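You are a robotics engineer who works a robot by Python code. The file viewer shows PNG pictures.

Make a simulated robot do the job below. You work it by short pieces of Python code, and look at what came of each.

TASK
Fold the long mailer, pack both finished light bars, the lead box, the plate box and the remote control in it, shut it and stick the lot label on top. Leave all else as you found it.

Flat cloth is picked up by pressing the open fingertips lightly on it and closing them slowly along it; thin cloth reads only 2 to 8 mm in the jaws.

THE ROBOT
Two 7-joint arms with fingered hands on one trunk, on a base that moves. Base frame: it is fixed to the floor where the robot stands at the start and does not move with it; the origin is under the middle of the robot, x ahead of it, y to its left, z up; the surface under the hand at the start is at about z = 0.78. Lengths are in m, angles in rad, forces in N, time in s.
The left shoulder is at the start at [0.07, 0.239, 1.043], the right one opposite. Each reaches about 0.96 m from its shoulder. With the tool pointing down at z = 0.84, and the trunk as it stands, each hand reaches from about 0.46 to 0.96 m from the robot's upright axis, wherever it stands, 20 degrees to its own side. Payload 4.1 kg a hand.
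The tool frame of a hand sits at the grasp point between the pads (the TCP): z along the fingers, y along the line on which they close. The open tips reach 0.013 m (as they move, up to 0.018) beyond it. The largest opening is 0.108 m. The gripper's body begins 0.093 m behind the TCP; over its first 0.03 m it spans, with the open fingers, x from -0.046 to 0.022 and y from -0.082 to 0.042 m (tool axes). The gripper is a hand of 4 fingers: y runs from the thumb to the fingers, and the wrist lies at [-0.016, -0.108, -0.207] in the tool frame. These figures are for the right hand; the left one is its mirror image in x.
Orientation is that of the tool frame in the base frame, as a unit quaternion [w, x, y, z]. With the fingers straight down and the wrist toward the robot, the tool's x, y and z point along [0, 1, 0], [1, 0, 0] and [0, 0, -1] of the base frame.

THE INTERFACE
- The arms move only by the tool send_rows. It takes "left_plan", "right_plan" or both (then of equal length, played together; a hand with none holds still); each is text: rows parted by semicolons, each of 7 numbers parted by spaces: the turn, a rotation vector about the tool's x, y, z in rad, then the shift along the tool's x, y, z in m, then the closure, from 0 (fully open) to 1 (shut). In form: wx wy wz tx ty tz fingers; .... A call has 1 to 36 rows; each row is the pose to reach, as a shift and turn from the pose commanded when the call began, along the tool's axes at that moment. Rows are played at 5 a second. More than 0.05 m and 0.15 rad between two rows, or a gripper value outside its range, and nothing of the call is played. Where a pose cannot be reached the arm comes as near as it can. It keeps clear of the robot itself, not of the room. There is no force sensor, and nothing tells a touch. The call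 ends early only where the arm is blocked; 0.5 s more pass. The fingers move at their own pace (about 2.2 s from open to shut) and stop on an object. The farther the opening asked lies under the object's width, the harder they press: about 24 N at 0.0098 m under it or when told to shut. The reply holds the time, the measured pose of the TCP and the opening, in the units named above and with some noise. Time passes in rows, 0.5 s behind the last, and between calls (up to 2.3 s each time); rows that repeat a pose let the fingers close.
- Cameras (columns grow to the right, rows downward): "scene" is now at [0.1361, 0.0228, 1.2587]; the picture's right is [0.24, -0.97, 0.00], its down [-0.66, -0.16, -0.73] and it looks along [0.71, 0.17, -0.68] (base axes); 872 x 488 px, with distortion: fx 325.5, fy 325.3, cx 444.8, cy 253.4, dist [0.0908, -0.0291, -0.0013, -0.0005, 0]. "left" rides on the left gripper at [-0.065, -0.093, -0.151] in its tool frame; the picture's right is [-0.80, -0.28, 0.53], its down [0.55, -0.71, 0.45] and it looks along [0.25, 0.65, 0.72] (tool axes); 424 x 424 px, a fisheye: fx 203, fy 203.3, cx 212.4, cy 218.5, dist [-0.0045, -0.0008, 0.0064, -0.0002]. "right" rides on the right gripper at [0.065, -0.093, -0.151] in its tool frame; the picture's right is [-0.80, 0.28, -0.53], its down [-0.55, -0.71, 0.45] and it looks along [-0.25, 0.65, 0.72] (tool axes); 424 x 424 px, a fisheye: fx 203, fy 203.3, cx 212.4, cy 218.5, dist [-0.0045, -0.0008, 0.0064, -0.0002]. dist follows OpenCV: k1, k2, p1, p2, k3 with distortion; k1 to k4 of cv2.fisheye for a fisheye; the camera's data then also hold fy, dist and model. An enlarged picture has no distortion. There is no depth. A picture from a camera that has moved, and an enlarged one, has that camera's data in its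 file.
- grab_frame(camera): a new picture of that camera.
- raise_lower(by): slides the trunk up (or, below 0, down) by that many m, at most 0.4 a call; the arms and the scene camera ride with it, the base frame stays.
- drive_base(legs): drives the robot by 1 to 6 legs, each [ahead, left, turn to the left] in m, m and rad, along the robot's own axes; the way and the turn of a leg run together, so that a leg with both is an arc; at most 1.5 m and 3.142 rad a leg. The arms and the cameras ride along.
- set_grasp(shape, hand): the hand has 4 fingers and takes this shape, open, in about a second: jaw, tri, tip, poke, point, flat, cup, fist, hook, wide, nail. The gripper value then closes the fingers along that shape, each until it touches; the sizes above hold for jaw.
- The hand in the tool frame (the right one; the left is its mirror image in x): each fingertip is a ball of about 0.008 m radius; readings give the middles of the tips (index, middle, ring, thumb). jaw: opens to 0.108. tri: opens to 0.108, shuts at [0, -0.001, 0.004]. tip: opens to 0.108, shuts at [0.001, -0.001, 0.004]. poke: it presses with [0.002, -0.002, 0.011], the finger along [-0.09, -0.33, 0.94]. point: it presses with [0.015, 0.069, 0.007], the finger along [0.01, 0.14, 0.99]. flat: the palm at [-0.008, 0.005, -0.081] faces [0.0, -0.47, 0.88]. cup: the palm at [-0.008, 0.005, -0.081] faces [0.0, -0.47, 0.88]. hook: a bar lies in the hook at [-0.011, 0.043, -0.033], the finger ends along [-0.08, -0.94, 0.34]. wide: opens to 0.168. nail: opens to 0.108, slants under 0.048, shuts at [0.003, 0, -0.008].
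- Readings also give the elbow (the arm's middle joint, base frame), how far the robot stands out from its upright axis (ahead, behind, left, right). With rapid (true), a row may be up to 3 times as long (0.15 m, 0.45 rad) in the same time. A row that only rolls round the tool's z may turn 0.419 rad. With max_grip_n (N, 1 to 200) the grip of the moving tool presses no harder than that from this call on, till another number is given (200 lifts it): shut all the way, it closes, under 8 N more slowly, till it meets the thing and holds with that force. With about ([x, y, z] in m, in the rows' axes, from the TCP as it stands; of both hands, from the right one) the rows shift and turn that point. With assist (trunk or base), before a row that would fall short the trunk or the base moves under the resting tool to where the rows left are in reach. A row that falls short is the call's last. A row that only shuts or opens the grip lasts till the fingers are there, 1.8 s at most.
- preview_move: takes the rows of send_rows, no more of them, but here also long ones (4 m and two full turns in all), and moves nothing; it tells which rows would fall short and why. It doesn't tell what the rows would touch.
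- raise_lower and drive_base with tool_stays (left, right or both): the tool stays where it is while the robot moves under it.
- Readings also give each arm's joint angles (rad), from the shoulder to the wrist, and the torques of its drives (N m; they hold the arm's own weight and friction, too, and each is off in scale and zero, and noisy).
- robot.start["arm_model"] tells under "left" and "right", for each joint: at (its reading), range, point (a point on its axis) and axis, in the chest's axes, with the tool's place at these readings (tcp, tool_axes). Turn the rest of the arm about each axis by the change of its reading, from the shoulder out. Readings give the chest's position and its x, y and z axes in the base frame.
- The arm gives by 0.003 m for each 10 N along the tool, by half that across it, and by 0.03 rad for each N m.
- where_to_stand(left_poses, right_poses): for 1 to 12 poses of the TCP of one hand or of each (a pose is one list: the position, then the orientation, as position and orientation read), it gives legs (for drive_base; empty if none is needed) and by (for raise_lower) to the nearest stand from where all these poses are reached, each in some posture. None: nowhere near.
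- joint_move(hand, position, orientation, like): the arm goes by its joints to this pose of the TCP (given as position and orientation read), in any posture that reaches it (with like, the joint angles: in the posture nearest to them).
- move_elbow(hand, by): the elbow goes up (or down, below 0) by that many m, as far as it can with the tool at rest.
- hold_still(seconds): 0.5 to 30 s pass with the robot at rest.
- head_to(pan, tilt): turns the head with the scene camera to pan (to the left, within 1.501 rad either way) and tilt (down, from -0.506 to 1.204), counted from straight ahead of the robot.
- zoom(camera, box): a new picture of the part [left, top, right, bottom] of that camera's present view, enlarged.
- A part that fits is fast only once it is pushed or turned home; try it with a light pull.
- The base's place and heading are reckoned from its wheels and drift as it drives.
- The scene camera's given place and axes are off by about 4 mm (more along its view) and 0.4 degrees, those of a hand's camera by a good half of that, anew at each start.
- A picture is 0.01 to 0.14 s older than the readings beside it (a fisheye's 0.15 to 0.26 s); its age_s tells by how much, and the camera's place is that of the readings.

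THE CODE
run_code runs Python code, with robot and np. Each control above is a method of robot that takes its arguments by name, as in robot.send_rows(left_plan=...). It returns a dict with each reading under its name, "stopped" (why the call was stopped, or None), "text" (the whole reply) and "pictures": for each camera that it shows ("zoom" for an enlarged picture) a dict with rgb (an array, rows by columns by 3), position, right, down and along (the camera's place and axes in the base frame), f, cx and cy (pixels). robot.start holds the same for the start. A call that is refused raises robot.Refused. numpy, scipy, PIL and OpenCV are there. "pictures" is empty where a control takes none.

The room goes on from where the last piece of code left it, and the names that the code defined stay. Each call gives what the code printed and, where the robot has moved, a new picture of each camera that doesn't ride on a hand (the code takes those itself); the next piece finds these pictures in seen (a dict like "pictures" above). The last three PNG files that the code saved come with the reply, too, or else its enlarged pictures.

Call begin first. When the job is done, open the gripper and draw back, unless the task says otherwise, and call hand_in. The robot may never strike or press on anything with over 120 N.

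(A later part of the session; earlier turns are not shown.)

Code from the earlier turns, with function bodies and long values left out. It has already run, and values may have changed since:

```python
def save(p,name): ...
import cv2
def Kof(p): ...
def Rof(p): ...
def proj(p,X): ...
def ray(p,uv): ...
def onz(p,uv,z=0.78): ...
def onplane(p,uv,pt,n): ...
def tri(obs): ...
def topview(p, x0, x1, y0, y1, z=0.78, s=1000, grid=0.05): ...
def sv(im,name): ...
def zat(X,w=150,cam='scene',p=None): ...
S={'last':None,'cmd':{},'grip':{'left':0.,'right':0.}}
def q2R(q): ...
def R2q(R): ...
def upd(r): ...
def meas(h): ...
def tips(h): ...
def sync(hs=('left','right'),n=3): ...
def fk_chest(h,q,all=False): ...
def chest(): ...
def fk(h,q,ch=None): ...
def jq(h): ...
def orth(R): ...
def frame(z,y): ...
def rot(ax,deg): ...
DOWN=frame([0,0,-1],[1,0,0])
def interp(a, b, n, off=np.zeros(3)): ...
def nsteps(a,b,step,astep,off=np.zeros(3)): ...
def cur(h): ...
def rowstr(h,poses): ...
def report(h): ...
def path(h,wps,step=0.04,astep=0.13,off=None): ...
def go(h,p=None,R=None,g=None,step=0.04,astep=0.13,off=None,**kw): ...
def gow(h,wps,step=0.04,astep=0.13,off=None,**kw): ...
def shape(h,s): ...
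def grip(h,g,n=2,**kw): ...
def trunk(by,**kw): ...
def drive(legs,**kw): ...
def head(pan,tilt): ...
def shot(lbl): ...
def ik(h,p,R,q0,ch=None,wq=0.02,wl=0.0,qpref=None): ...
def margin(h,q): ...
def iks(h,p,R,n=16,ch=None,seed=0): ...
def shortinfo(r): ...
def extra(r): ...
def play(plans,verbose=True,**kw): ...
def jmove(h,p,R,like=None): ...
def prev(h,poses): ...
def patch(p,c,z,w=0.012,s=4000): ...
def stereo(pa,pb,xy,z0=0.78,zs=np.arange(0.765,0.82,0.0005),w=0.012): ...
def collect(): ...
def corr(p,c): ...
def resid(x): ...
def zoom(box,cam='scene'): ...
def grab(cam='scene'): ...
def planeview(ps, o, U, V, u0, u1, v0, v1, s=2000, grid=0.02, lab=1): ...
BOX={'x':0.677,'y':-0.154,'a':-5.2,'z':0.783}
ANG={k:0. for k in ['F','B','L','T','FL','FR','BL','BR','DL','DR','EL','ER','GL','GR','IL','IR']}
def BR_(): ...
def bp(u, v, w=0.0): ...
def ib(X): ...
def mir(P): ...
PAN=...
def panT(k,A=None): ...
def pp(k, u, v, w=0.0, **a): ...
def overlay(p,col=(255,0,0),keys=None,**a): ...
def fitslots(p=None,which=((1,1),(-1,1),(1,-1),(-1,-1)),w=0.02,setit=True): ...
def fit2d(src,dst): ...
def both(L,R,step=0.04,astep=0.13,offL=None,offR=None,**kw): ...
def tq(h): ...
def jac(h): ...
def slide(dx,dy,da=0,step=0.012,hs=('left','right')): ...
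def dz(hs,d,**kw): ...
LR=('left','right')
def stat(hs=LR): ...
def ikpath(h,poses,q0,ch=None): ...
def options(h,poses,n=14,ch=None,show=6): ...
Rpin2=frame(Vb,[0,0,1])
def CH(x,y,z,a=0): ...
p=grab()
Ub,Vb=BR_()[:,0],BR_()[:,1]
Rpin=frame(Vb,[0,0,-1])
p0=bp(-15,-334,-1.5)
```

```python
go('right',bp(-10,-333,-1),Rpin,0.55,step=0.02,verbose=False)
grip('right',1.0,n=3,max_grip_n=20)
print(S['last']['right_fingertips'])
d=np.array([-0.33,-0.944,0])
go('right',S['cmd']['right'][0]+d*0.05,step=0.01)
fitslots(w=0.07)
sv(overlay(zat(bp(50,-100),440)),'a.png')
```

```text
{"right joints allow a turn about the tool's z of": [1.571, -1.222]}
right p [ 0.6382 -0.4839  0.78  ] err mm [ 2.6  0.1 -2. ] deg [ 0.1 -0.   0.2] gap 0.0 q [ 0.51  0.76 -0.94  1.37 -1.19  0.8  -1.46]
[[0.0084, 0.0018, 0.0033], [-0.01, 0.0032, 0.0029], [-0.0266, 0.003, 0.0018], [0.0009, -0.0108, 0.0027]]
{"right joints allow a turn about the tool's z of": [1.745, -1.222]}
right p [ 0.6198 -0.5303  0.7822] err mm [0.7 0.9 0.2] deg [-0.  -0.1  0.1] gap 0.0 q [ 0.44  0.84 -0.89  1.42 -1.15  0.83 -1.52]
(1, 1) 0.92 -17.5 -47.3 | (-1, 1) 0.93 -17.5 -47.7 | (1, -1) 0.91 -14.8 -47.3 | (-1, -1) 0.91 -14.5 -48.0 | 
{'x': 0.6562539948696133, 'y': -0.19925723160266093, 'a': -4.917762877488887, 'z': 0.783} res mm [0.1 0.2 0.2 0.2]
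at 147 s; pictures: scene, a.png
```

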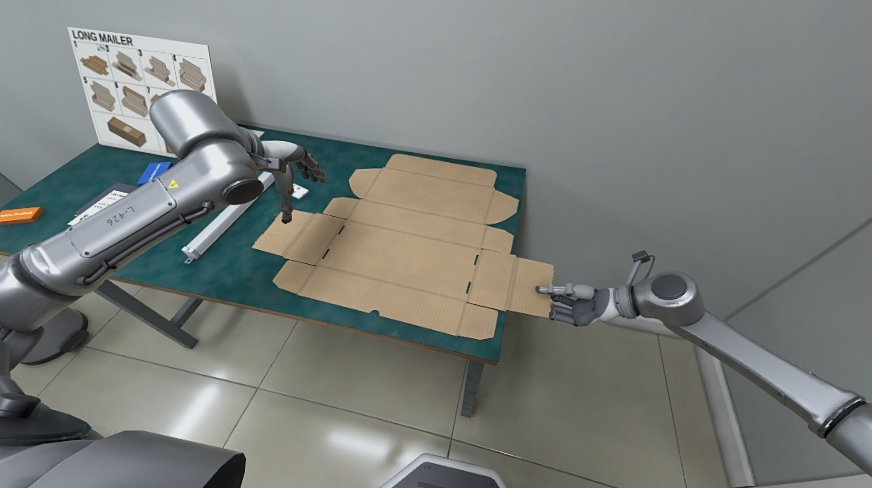

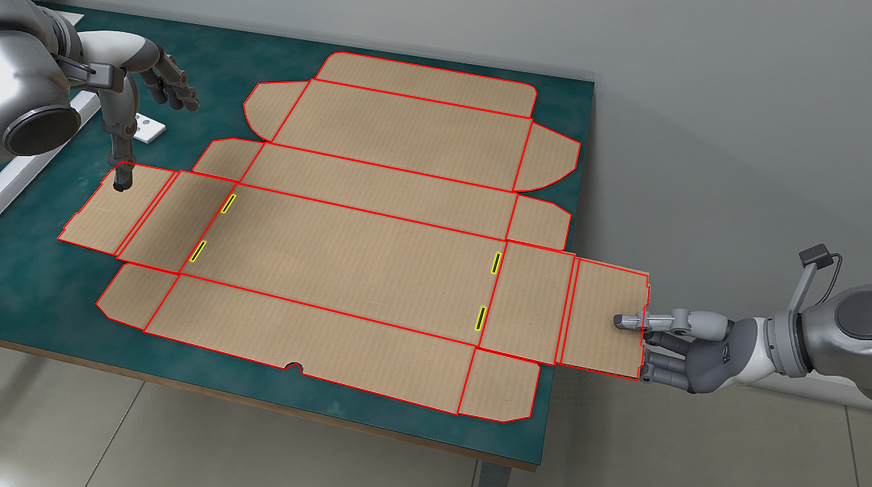

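```python
slide(-0.05,-0.04,0,hs=('right',),step=0.008)
fitslots(w=0.04)
slide(-0.05,-0.04,0,hs=('right',),step=0.008)
fitslots(w=0.04)
sv(overlay(zat(bp(50,-60),520)),'a.png')
```

```text
{"right joints allow a turn about the tool's z of": [2.094, -1.222]}
right p [ 0.569  -0.5713  0.782 ] err mm [-0.1 -0.1  0. ] deg [ 0.   0.1 -0.2] gap 0.0 q [ 0.3   0.96 -0.84  1.54 -1.12  0.82 -1.58]
(1, 1) 0.87 25.2 -5.0 | (-1, 1) 0.87 24.8 -1.0 | (1, -1) 0.86 7.8 -4.7 | (-1, -1) 0.85 7.8 -1.0 | 
{'x': 0.6223601943632169, 'y': -0.2435704933337794, 'a': -7.695407030289478, 'z': 0.783} res mm [0.2 0.3 0.  0.3]
{"right joints allow a turn about the tool's z of": [6.283, -1.047]}
right p [ 0.5207 -0.6114  0.7809] err mm [ 1.6 -0.2 -1.1] deg [ 0.   0.1 -0.1] gap 0.0 q [ 0.16  1.05 -0.78  1.63 -1.08  0.82 -1.66]
(1, 1) 0.89 18.8 -1.0 | (-1, 1) 0.89 18.8 1.7 | (1, -1) 0.87 7.2 -1.0 | (-1, -1) 0.88 7.2 1.7 | 
{'x': 0.5852877511284822, 'y': -0.284980949710968, 'a': -9.585438086500922, 'z': 0.783} res mm [0.1 0.1 0.1 0.1]
at 151 s; pictures: scene, a.png
```

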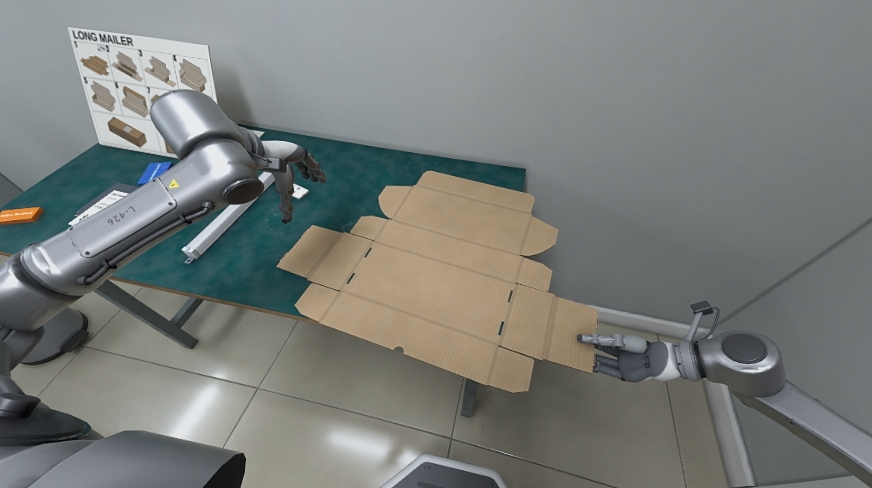

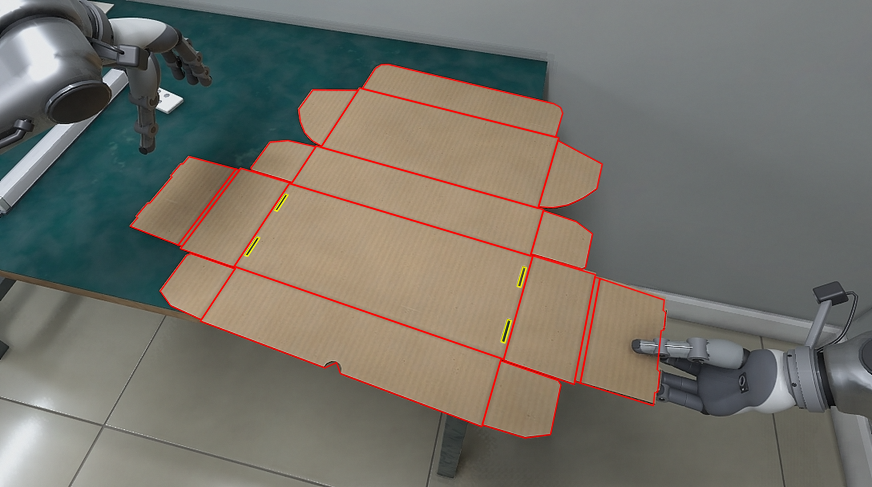

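```python
slide(-0.02,-0.025,5,hs=('right',),step=0.005)
fitslots(w=0.04)
slide(-0.02,-0.015,4,hs=('right',),step=0.005)
fitslots(w=0.04)
sv(overlay(zat(bp(50,-60),560)),'a.png')
```

```text
{"right joints allow a turn about the tool's z of": [1.745, -1.047]}
right p [ 0.5292 -0.6402  0.7841] err mm [1.4 0.5 2.1] deg [-0.2  0.   0. ] gap 0.0 q [ 0.19  1.06 -0.76  1.53 -1.02  0.96 -1.78]
(1, 1) 0.88 17.5 -3.0 | (-1, 1) 0.88 17.8 0.3 | (1, -1) 0.85 3.8 -3.0 | (-1, -1) 0.87 4.5 -0.0 | 
{'x': 0.5760562197976771, 'y': -0.31226582127762625, 'a': -6.774751311509195, 'z': 0.783} res mm [0.2 0.4 0.3 0.4]
{"right joints allow a turn about the tool's z of": [1.571, -1.047]}
right p [ 0.5316 -0.6585  0.7826] err mm [ 0.8 -0.2  0.6] deg [-0.2  0.2  0.1] gap 0.0 q [ 0.23  1.06 -0.77  1.45 -1.    1.07 -1.86]
(1, 1) 0.88 20.8 -2.3 | (-1, 1) 0.87 21.2 1.0 | (1, -1) 0.83 6.5 -2.3 | (-1, -1) 0.86 6.8 1.0 | 
{'x': 0.5698410613972575, 'y': -0.32860137271056633, 'a': -5.0988502984635025, 'z': 0.783} res mm [0.2 0.2 0.2 0.2]
at 155 s; pictures: scene, a.png
```

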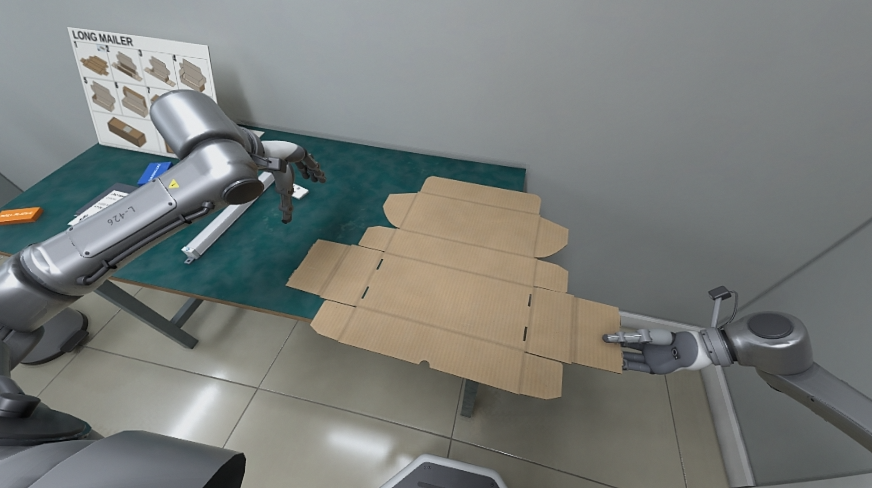

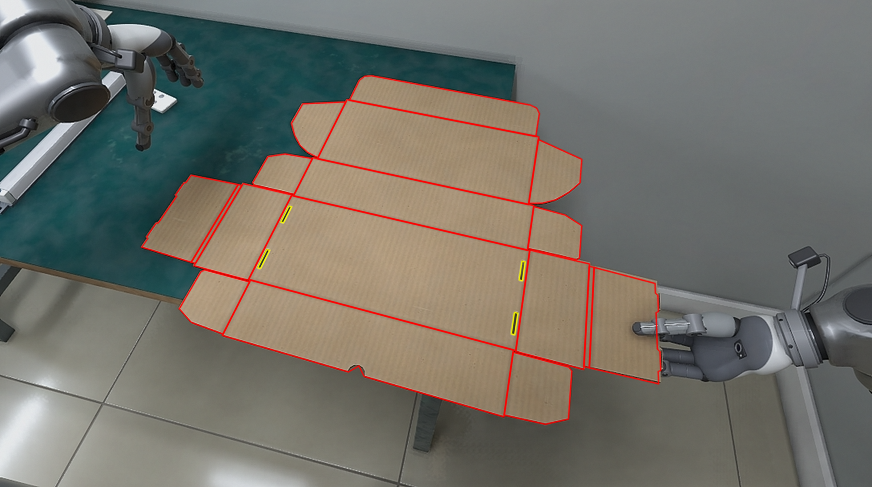

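```python
grip('right',0.5,n=2,verbose=False)
go('right',S['cmd']['right'][0]-0.08*BR_()[:,1],verbose=False)
go('right',S['cmd']['right'][0]+[0.05,0,0.15],verbose=False)
fitslots()
p=grab(); sv(topview(p,0.3,1.1,-0.8,0.3,z=0.78,s=1000),'a.png')
PT={'right':np.array([0.015,0.0696,-0.0013]),'left':np.array([-0.015,0.0696,-0.0013])}
def BF(z,y): return BR_()@frame(z,y)     # orientation given in box axes
Rl=BF([0.15,1,0.15],[0,0,-1])
def lidpose(th,u=335,v=-150,w=-11.5): 
    X=pp('B',u,v,w,B=th); return (X-Rl@PT['right'],Rl)
for ch in [CH(0.12,-0.45,1.17,15),CH(0.10,-0.45,1.2,20)]:
    print(ch[0])
    o=options('right',[lidpose(t) for t in (-4,20,45,70,90,105,120)],ch=ch,show=3)
    Rh=BR_()@rot('z',-65)@DOWN
    o2=options('left',[(bp(-15,70,12),Rh)],ch=ch,show=3)
```

```text
(1, 1) 0.92 0.2 -0.0 | (-1, 1) 0.92 -0.2 -0.0 | (1, -1) 0.87 -0.8 -0.3 | (-1, -1) 0.90 -0.5 -0.3 | 
{'x': 0.5694942347292322, 'y': -0.32873775508199077, 'a': -5.201422311737267, 'z': 0.783} res mm [0.3 0.2 0.2 0.3]
[ 0.12 -0.45  1.17]
m -9.97 [ 0.42  0.51  0.01  1.06 -1.61  1.23 -1.42] -> [ 0.06  1.06  0.06  2.48 -1.46  1.   -0.31] elbow [ 0.48 -0.78  0.88]
m -9.97 [ 0.42  0.52  0.    1.06 -1.59  1.22 -1.42] -> [ 0.06  1.06  0.06  2.48 -1.46  1.   -0.31] elbow [ 0.48 -0.79  0.88]
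m -9.97 [ 0.44  0.67 -0.3   1.07 -1.3   1.04 -1.44] -> [ 0.06  1.06  0.06  2.48 -1.46  1.   -0.31] elbow [ 0.49 -0.83  0.91]
m 0.59 [ 0.48  0.57 -0.5   1.8  -1.93  1.4   2.41] -> [ 0.48  0.57 -0.5   1.8  -1.93  1.4   2.41] elbow [0.28 0.02 0.9 ]
m 0.57 [ 0.5   0.61 -0.55  1.8  -1.9   1.35  2.43] -> [ 0.5   0.61 -0.55  1.8  -1.9   1.35  2.43] elbow [0.28 0.03 0.91]
m 0.50 [ 1.22  0.96 -1.64  1.81 -1.37  0.5   2.5 ] -> [ 1.22  0.96 -1.64  1.81 -1.37  0.5   2.5 ] elbow [0.37 0.1  1.14]
[ 0.1  -0.45  1.2 ]
m -9.97 [ 0.39  0.69 -0.23  0.97 -1.26  1.05 -1.55] -> [-0.24  1.25  0.08  2.48 -1.45  0.68 -0.46] elbow [ 0.48 -0.81  0.94]
m -9.97 [ 0.41  0.78 -0.45  0.99 -1.03  0.94 -1.6 ] -> [-0.24  1.26  0.07  2.48 -1.45  0.68 -0.46] elbow [ 0.49 -0.83  0.96]
m -9.97 [ 0.47  0.9  -0.75  1.04 -0.71  0.8  -1.71] -> [-0.24  1.26  0.07  2.48 -1.45  0.68 -0.46] elbow [ 0.51 -0.85  0.99]
m 0.71 [ 1.33  0.78 -1.86  1.65 -1.05  0.38  2.21] -> [ 1.33  0.78 -1.86  1.65 -1.05  0.38  2.21] elbow [0.37 0.07 1.18]
m 0.68 [ 0.58  0.5  -0.64  1.62 -1.91  1.31  2.32] -> [ 0.58  0.5  -0.64  1.62 -1.91  1.31  2.32] elbow [0.26 0.01 0.93]
m 0.64 [ 0.55  0.46 -0.57  1.62 -1.96  1.37  2.29] -> [ 0.55  0.46 -0.57  1.62 -1.96  1.37  2.29] elbow [0.25 0.   0.92]
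at 159 s; pictures: scene, a.png
```

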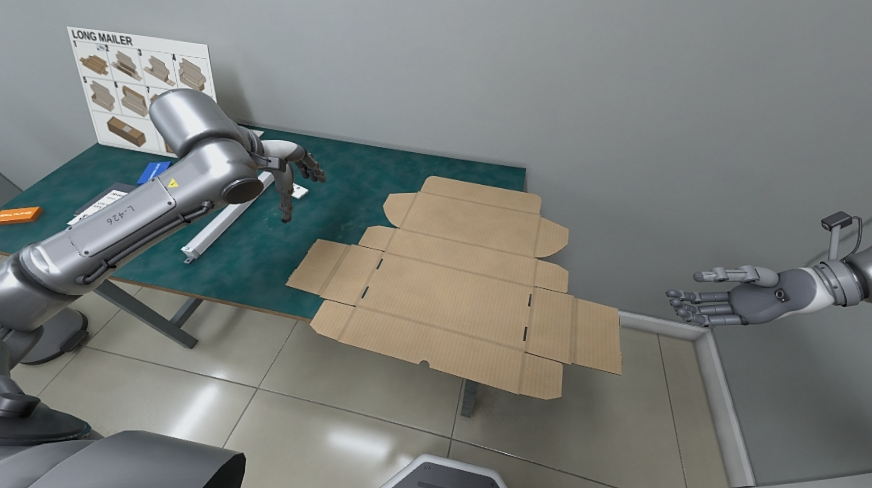

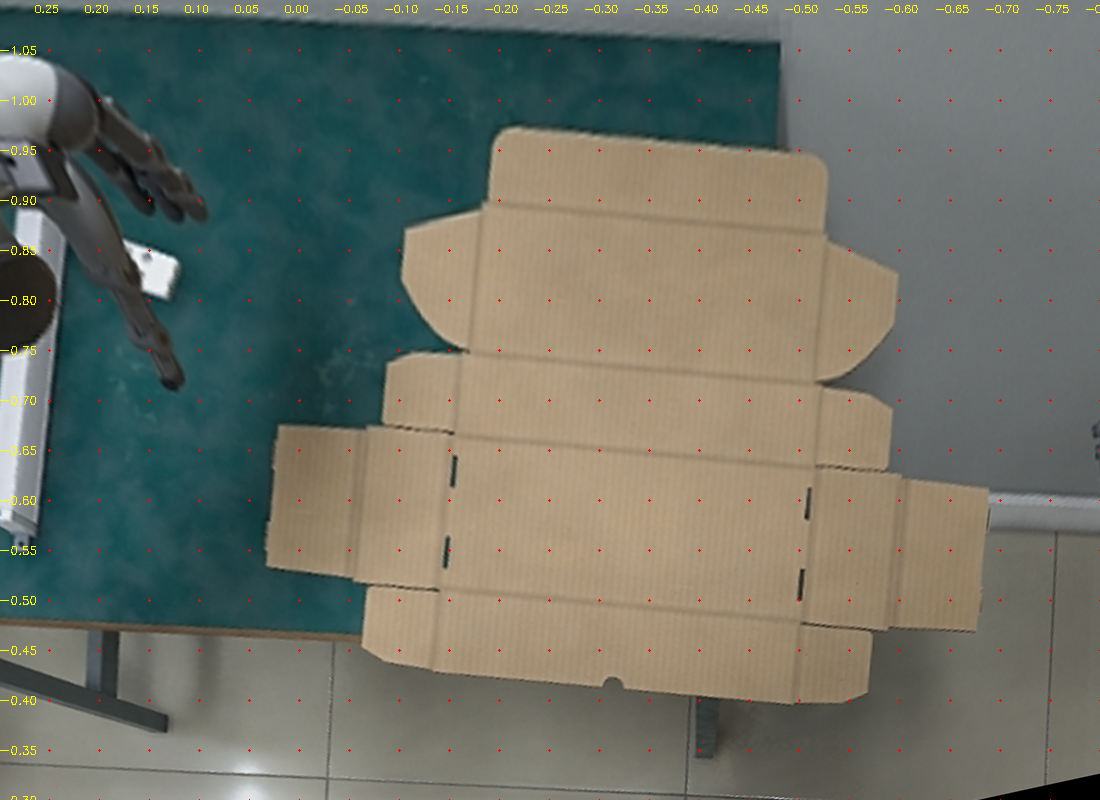

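```python
for ch in [CH(0.075,-0.42,1.13,10),CH(0.075,-0.42,1.15,0),CH(0.075,-0.38,1.15,8)]:
    print(ch[0])
    o=options('right',[lidpose(t) for t in (-4,20,45,70,90,105,115)],ch=ch,show=2)
    qs,w=ikpath('left',[(bp(-15,70,12),Rh)],jq('left'),ch); print(qs,w)
```

```text
[ 0.075 -0.42   1.13 ]
m 0.13 [ 0.67  0.6  -0.3   0.81 -1.33  1.18 -1.51] -> [ 0.33  1.11  0.02  2.38 -1.43  1.07 -0.19] elbow [ 0.48 -0.78  0.91]
m 0.13 [ 0.66  0.5  -0.03  0.8  -1.59  1.3  -1.5 ] -> [ 0.38  0.78  0.19  2.38 -1.53  1.44 -0.15] elbow [ 0.47 -0.75  0.89]
[[ 0.5948  0.6933 -0.7014  2.1683  1.148  -1.3249 -0.2013]] (np.float64(3.2238388717321275e-06), np.float64(3.816495251638718e-05))
[ 0.075 -0.42   1.15 ]
m 0.24 [ 0.89  0.35 -0.29  0.43 -1.44  1.24 -1.71] -> [ 0.52  0.79 -0.15  2.28 -1.56  1.27 -0.25] elbow [ 0.48 -0.73  0.96]
m 0.23 [ 0.9   0.36 -0.33  0.43 -1.4   1.23 -1.71] -> [ 0.53  0.84 -0.19  2.28 -1.55  1.21 -0.25] elbow [ 0.48 -0.73  0.96]
[[ 0.4056  0.8814 -0.6153  2.2683  1.1118 -1.2161 -0.1557]] (np.float64(2.896171458960302e-06), np.float64(3.841375411075243e-05))
[ 0.075 -0.38   1.15 ]
m 0.18 [ 0.71  0.57 -0.27  0.65 -1.34  1.25 -1.64] -> [ 0.2   1.04  0.11  2.33 -1.37  1.14 -0.38] elbow [ 0.47 -0.74  0.93]
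m 0.18 [ 0.7   0.51 -0.06  0.65 -1.54  1.33 -1.63] -> [ 0.26  0.8   0.22  2.33 -1.46  1.41 -0.32] elbow [ 0.47 -0.72  0.92]
[[ 0.5846  0.6589 -0.7774  2.1665  1.046  -1.2852 -0.1318]] (np.float64(2.9858512055934673e-06), np.float64(3.3003142244387095e-05))
at 159 s; pictures: none, as the robot has not moved
```

```python
drive([[0,0,0.09]])
trunk(1.15-S['last']['chest position'][2])
head(0.08,0.85)
fitslots()
Rh=BR_()@rot('z',-65)@DOWN
gow('left',[(bp(-15,70,160),Rh,0.35),(bp(-15,70,25),)],verbose=False)
T0={h:tq(h) for h in LR}
go('left',bp(-15,70,8),step=0.005); stat(['left'])
shape('right','point')
Rl=BF([0.15,1,0.15],[0,0,-1])
gow('right',[(bp(250,-330,150),Rl),(bp(335,-260,60),),(bp(335,-215,-22),)],off=PT['right'])
print(ib(tips('right')))
sv(overlay(zat(bp(250,-150),300)),'a.png'); save(grab('right'),'b.png')
```

```text
[0.0723, -0.4143, 0.088]
(1, 1) 0.92 0.2 -0.0 | (-1, 1) 0.92 0.2 -0.0 | (1, -1) 0.88 0.2 -0.3 | (-1, -1) 0.91 -0.2 -0.3 | 
{'x': 0.5695621153579314, 'y': -0.3289112902152337, 'a': -5.227062711274961, 'z': 0.783} res mm [0.2 0.1 0.2 0.3]
{"left joints allow a turn about the tool's z of": [3.491, -1.92]}
left p [ 0.5637 -0.2593  0.7946] err mm [ 2.7 -1.5  3.6] deg [-0.3 -0.4  0. ] gap 0.0704 q [ 0.54  0.81 -0.74  2.22  1.1  -1.21 -0.14]
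left err [ 2.7 -1.5  3.6] tips w [-0.1  0.3  4.5 -0.4] dtq [-3.4  0.7 -4.1 -2.  -0.  -0.8 -0.2]
{"right joints allow a turn about the tool's z of": [0.175, -1.222]}
right p [ 0.8674 -0.5743  0.8306] err mm [0.5 4.3 0.6] deg [ 0.2  0.  -0.1] gap 0.0001 q [ 0.8   0.7  -0.78  0.67 -0.84  1.14 -1.72]
[[ 335.7925 -209.0248  -19.6839]
 [ 298.4376 -275.8829   46.7192]
 [ 281.7487 -279.9039   48.0799]
 [ 325.7524 -241.4888    9.7023]]
at 173 s; pictures: scene, a.png, b.png
```

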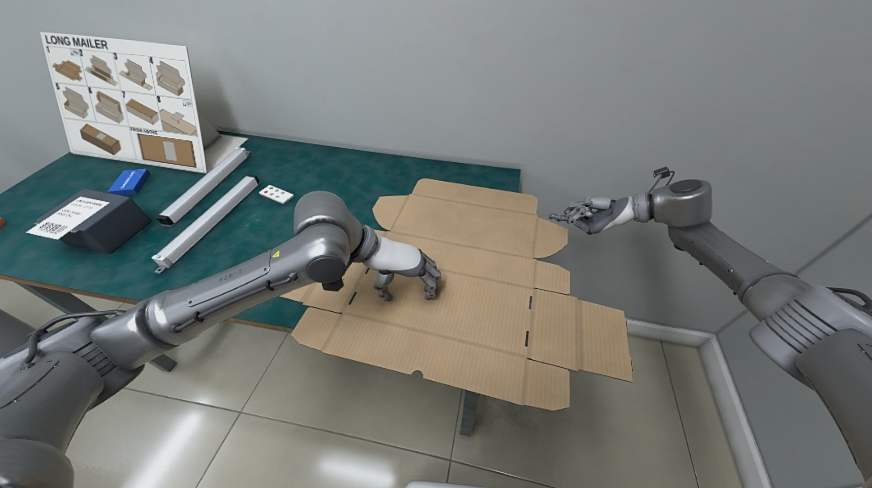

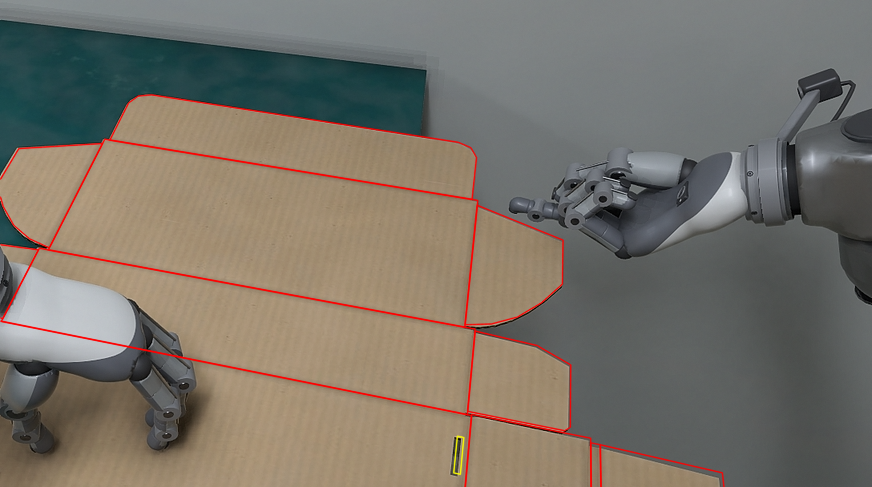

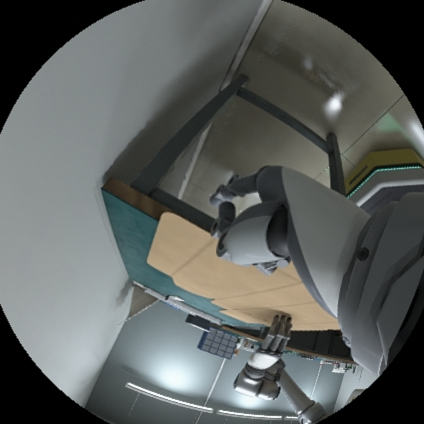

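```python
Rl=BF([0.0,1,0.12],[0,0,-1])
gow('right',[(bp(352,-215,-22),Rl),(bp(352,-150,-22),)],off=PT['right'],step=0.02,verbose=False)
def arc(h,fn,a0,a1,da=3,g=None,**kw):
    n=max(1,int(np.ceil(abs(a1-a0)/da))); g=S['grip'][h] if g is None else g
    first=path(h,[(*fn(a0),g)],step=0.02)
    return play({h:first+[(*fn(a),g) for a in np.linspace(a0,a1,n+1)[1:]]},**kw)
def lidpose(th,u=350,v=-150,w=-11.5): 
    X=pp('B',u,v,w,B=th); return (X-Rl@PT['right'],Rl)
arc('right',lidpose,-2,30,2)
ANG['B']=30
sv(overlay(zat(bp(200,-60,60),400)),'a.png'); save(grab('right'),'b.png')
```

```text
{"right joints allow a turn about the tool's z of": [0.524, -1.396]}
right p [ 0.8585 -0.5132  0.9787] err mm [ 1.1 -0.3 -0.1] deg [-0.2  0.1 -0. ] gap 0.0001 q [ 1.46  0.97 -2.    1.12  0.21  0.94 -1.96]
at 181 s; pictures: scene, a.png, b.png
```

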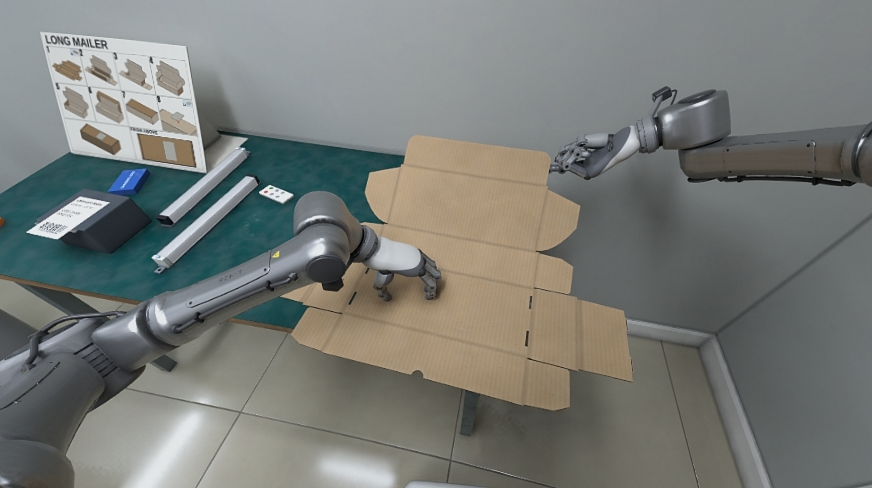

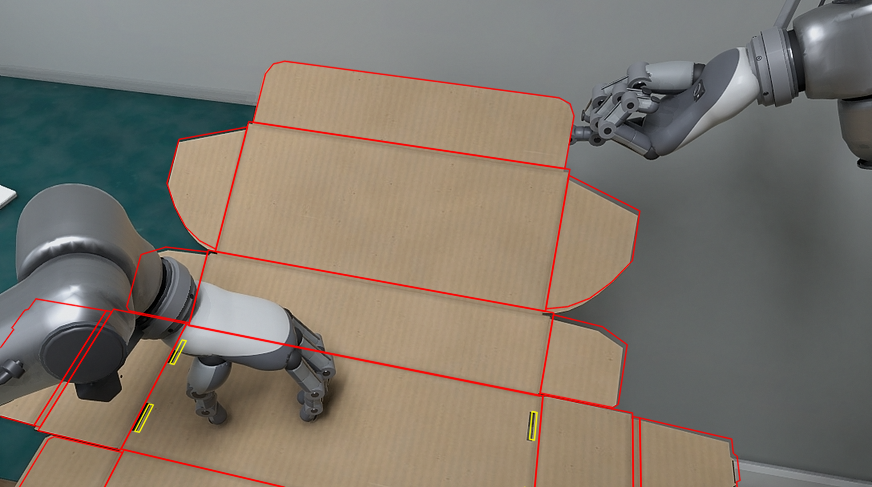

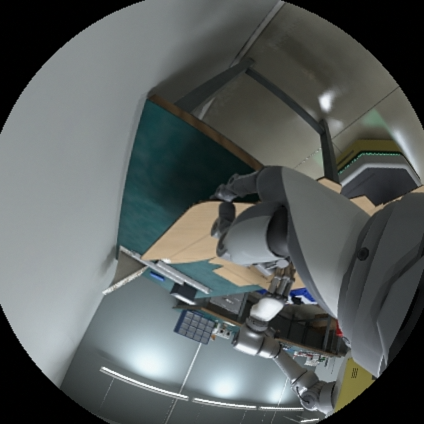

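```python
arc('right',lidpose,30,65,2.5)
ANG['B']=65
sv(overlay(zat(bp(120,-30,100),480)),'a.png')
arc('right',lidpose,65,90,2.5)
ANG['B']=90
sv(overlay(zat(bp(80,-30,130),560)),'b.png'); save(grab('right'),'c.png')
```

```text
{"right joints allow a turn about the tool's z of": [5.585, -1.92]}
right p [ 0.7427 -0.503   1.0938] err mm [ 2.1 -0.8 -0.6] deg [-0.1 -0.1 -0.1] gap 0.1037 q [ 1.7   1.3  -2.01  1.71  0.06  0.7  -1.77]
{"right joints allow a turn about the tool's z of": [4.538, -1.745]}
right p [ 0.6265 -0.4916  1.123 ] err mm [ 0.   0.2 -1.3] deg [-0.2 -0.1 -0.1] gap 0.0 q [ 1.83  1.51 -2.08  2.11 -0.05  0.52 -1.66]
at 187 s; pictures: scene, a.png, b.png, c.png
```

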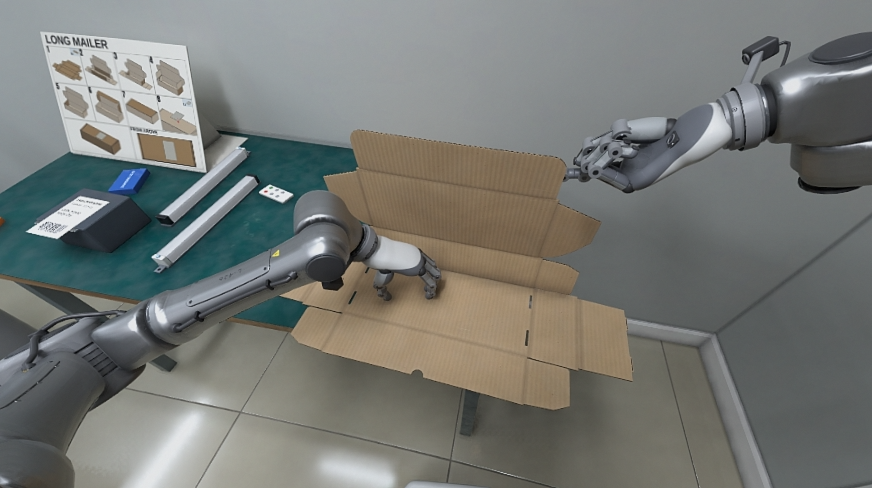

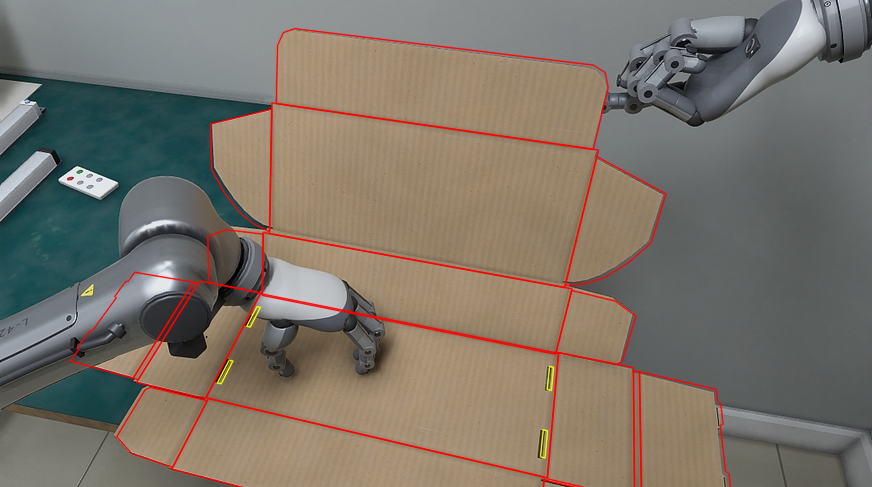

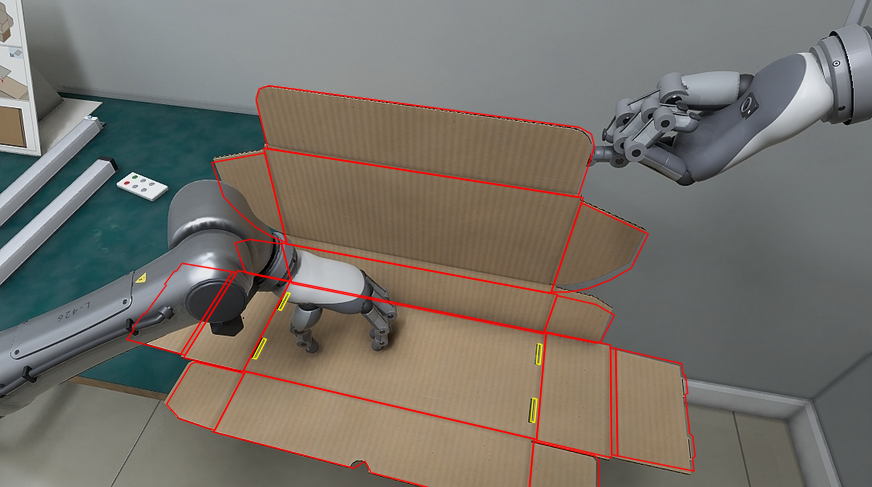

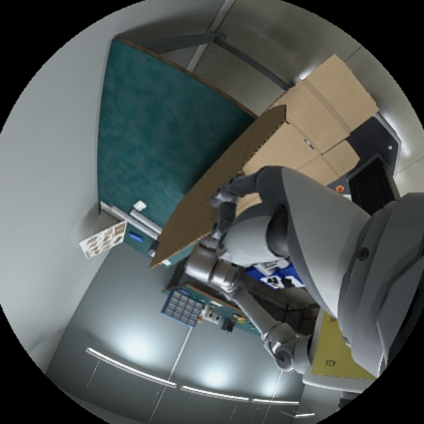

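```python
arc('right',lidpose,90,58,2.5)
upd(robot.hold_still(seconds=1.0))
ANG['B']=70
Z=zat(bp(120,-100,130),420)
sv(overlay(Z),'a.png'); save(grab('right'),'b.png')
```

```text
{"right joints allow a turn about the tool's z of": [5.411, -1.745]}
right p [ 0.7706 -0.5025  1.0754] err mm [ 1.3  2.3 -2. ] deg [-0.3  0.1  0.1] gap 0.1036 q [ 1.65  1.24 -2.    1.6   0.09  0.74 -1.81]
at 192 s; pictures: scene, a.png, b.png
```

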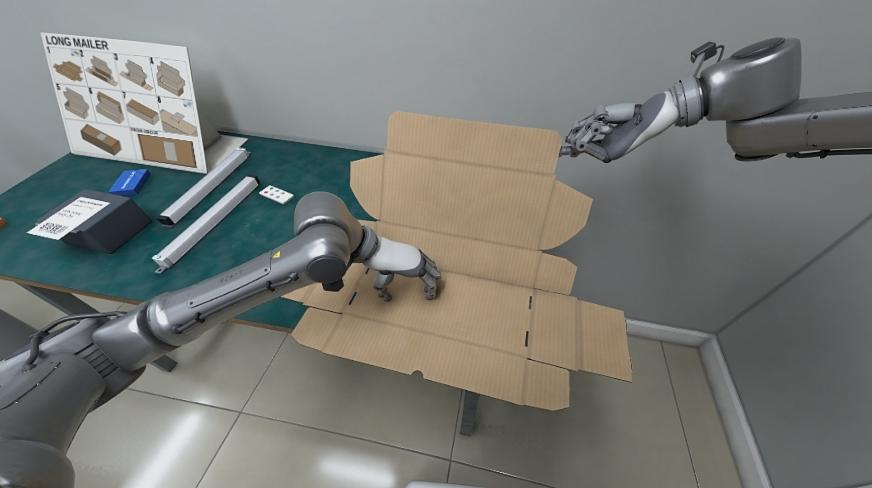

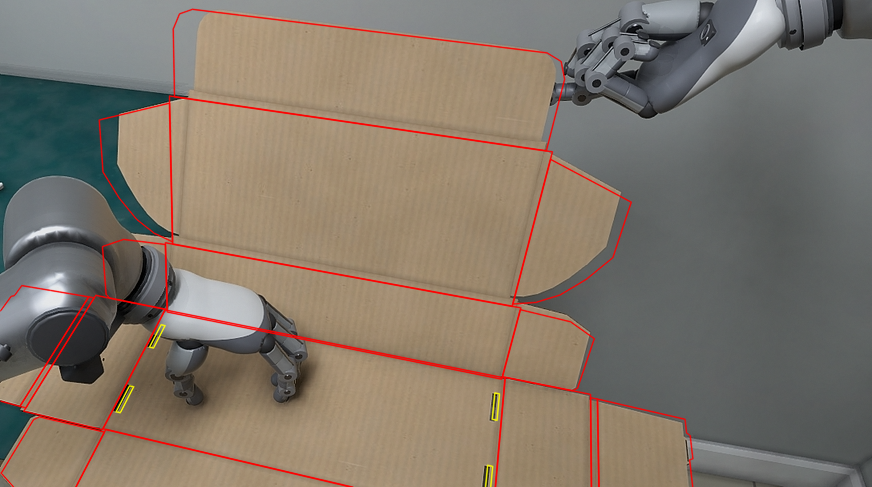

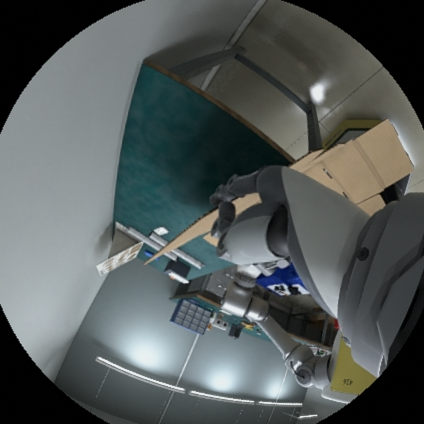

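```python
from scipy.optimize import minimize
def cmask(p):
    im=p['rgb'].astype(int); return ((im[...,0]-im[...,2]>18)&(im[...,0]>im[...,1])&(im[...,0]>60)).astype(np.uint8)
def sil(p,A,sc=1):
    H,W=p['rgb'].shape[:2]; m=np.zeros((H,W),np.uint8)
    for k in PAN:
        R,t=panT(k,A); P=np.array([(u,v,0) for u,v in PAN[k][3]])@R.T+t
        P=P@BR_().T/1000+[BOX['x'],BOX['y'],BOX['z']]
        if p.get('model'):
            P=np.vstack([P,P[:1]]); P=np.vstack([np.linspace(P[i],P[i+1],5) for i in range(len(P)-1)])
        uv=proj(p,P)
        if np.abs(uv).max()<5000: cv2.fillPoly(m,[(uv*16).astype(np.int32)],1,8,4)
    return m
def fitsil(ps,keys,rng=25,setit=True):
    if isinstance(ps,dict): ps=[ps]
    Ms=[cmask(p) for p in ps]
    def cost(A): return sum(float((sil(p,A)^M).sum()) for p,M in zip(ps,Ms))
    A=dict(ANG)
    for r_,st in[(rng,3),(6,1),(2,0.5)]:
        for k in keys:
            c=[(cost({**A,k:a}),a) for a in np.arange(A[k]-r_,A[k]+r_+1e-6,st)]; A[k]=float(min(c)[1])
    if len(keys)>1:
        s=minimize(lambda x:cost({**A,**dict(zip(keys,x))}),[A[k] for k in keys],method='Nelder-Mead',options=dict(initial_simplex=np.array([A[k] for k in keys])+np.vstack([np.zeros(len(keys)),3*np.eye(len(keys))]),xatol=0.2,fatol=5,maxfev=200))
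        A.update({k:round(float(v),1) for k,v in zip(keys,s.x)})
    print({k:A[k] for k in keys})
    if setit: ANG.update(A)
fitsil(Z,['B'])
for a0,a1 in[(58,45),(45,32),(32,20)]:
    arc('right',lidpose,a0,a1,2.5,verbose=False)
    Z=zat(bp(160,-60,100),440); print(a1,end=' '); fitsil(Z,['B'])
sv(overlay(Z),'a.png'); save(grab('right'),'b.png')
```

```text
{'B': 57.5}
45 {'B': 45.0}
32 {'B': 45.5}
20 {'B': 45.5}
at 197 s; pictures: scene, a.png, b.png
```

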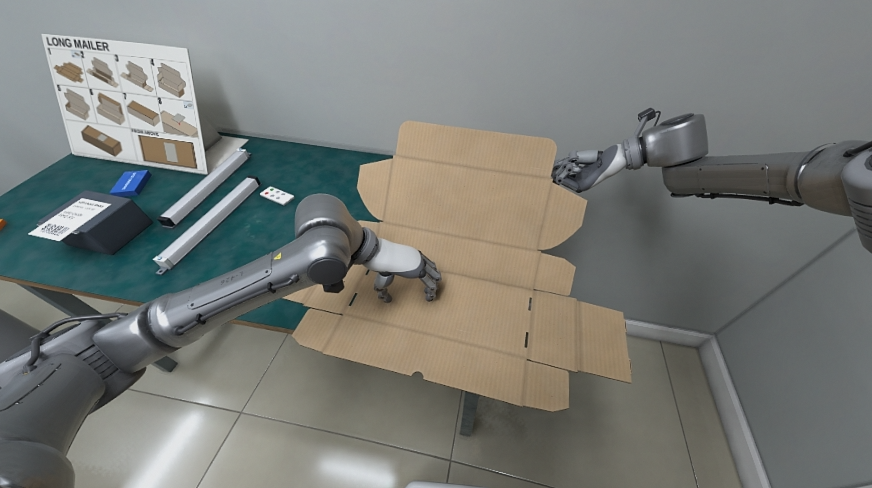

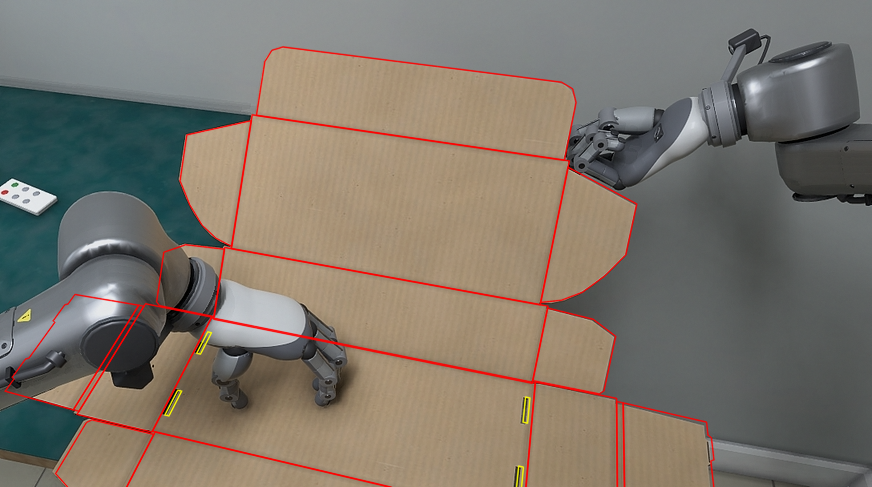

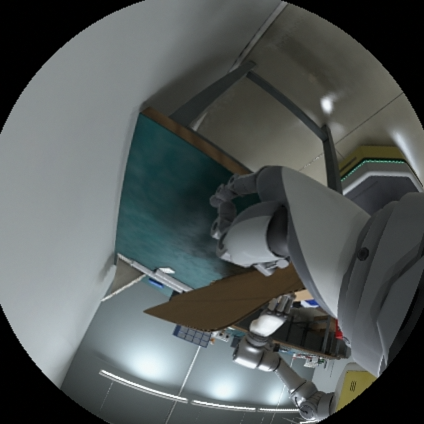

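```python
arc('right',lidpose,20,47,3,verbose=False)
Rh=BR_()@rot('z',-35)@DOWN
gow('left',[(bp(-15,70,50),),(bp(-5,312,60),Rh,0.4),(bp(-5,312,25),)],verbose=False)
T0={h:tq(h) for h in LR}
go('left',bp(-5,312,6.5),step=0.005); stat(['left']); print(ib(tips('left')))
fitslots(which=((1,-1),(-1,-1),(1,1),(-1,1)))
def lidpose2(th,u=345,v=-150,w=-11.5): 
    X=pp('B',u,v,w,B=th); R=rot(BR_()[:,1],np.interp(th,[80,135],[0,60]))@Rl; return (X-R@PT['right'],R)
print(ib(lidpose2(135)[0]),ib(pp('B',345,-150,-11.5,B=135)))
print(prev('right',[(*lidpose2(t),0) for t in range(50,141,10)]))
Z=zat(bp(100,30,100),600); fitsil(Z,['B']); sv(overlay(Z),'a.png')
```

```text
{"left joints allow a turn about the tool's z of": [3.316, -2.618]}
left p [ 0.5955 -0.0198  0.7952] err mm [ 2.5 -2.   5.7] deg [ 0.  -0.4 -0.4] gap 0.0634 q [ 0.26  1.11 -0.4   2.06  1.2  -1.01 -0.13]
left err [ 2.5 -2.   5.7] tips w [1.2 0.8 4.4 0.9] dtq [-5.9 -0.9 -5.9 -2.1  0.3 -0.8 -0.2]
[[ 24.518  280.0989   9.2284]
 [ 34.9624 296.356    8.8135]
 [ 46.4855 308.6353  12.4005]
 [-33.1909 337.5206   8.9432]]
(1, -1) 0.88 -1.8 2.0 | (-1, -1) 0.90 -1.8 2.7 | (1, 1) 0.92 0.2 2.3 | (-1, 1) 0.92 0.2 2.7 | 
{'x': 0.5689524129445692, 'y': -0.32642875417534173, 'a': -5.552548569699652, 'z': 0.783} res mm [0.2 0.  0.1 0. ]
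[ -53.7869 -157.0869  243.0145] [-106.2871 -150.      195.4292]
every row is in reach
right fingertips at the last pose, as now bent (base frame): [[0.436, -0.461, 0.963], [0.474, -0.535, 1.019], [0.468, -0.541, 1.034], [0.455, -0.496, 0.98]]
{'B': 47.0}
at 204 s; pictures: scene, a.png
```

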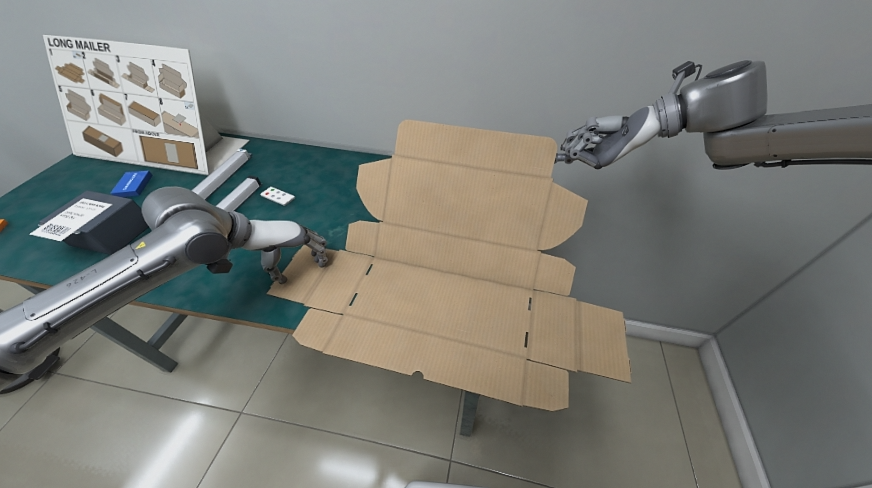

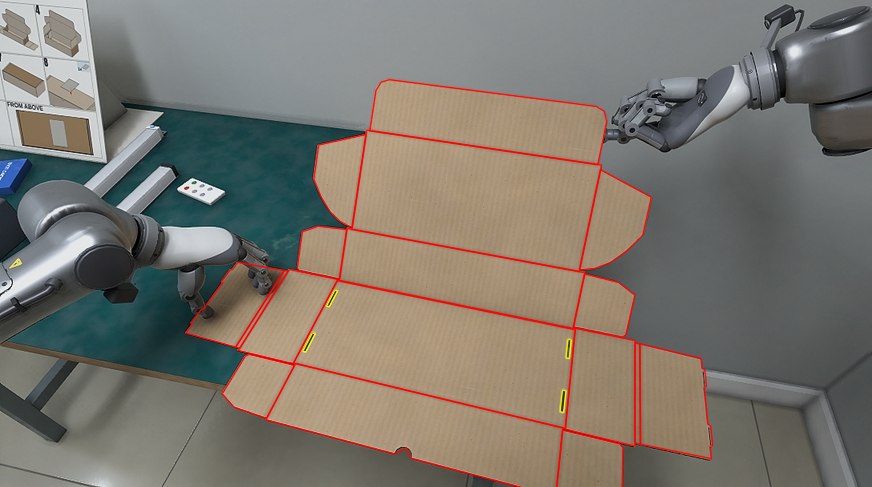

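```python
arc('right',lidpose2,47,105,3)
ANG['B']=105; Z=zat(bp(20,0,130),640); fitsil(Z,['B','L','T'],rng=12,setit=False); sv(overlay(Z),'a.png')
arc('right',lidpose2,105,125,2.5)
ANG['B']=125; Z=zat(bp(-20,0,130),700); fitsil(Z,['B','L','T'],rng=12,setit=False); sv(overlay(Z),'b.png')
arc('right',lidpose2,125,68,3)
ANG['B']=85; Z=zat(bp(60,0,130),620); fitsil(Z,['B','L','T'],rng=21); sv(overlay(Z),'c.png')
```

```text
{"right joints allow a turn about the tool's z of": [3.491, -4.712]}
right p [ 0.5904 -0.4832  1.1125] err mm [1.7 3.  0.6] deg [ 0.  -0.3  0.2] gap 0.1036 q [ 1.85  1.48 -2.14  2.12  0.05  0.72 -1.37]
{'B': 97.7, 'L': 8.7, 'T': 2.2}
{"right joints allow a turn about the tool's z of": [2.793, -1.571]}
right p [ 0.5281 -0.4791  1.0642] err mm [1.  1.1 0.4] deg [ 0.1 -0.  -0.1] gap 0.1036 q [ 1.69  1.48 -2.15  2.24  0.12  0.75 -1.26]
{'B': 137.0, 'L': -4.0, 'T': -20.0}
{"right joints allow a turn about the tool's z of": [5.585, -1.92]}
right p [ 0.7263 -0.4982  1.0948] err mm [ 2.   1.2 -1.2] deg [ 0.2 -0.2  0.2] gap 0.0003 q [ 1.64  1.33 -1.94  1.76  0.    0.66 -1.74]
{'B': 75.7, 'L': 2.4, 'T': 1.4}
at 216 s; pictures: scene, a.png, b.png, c.png
```

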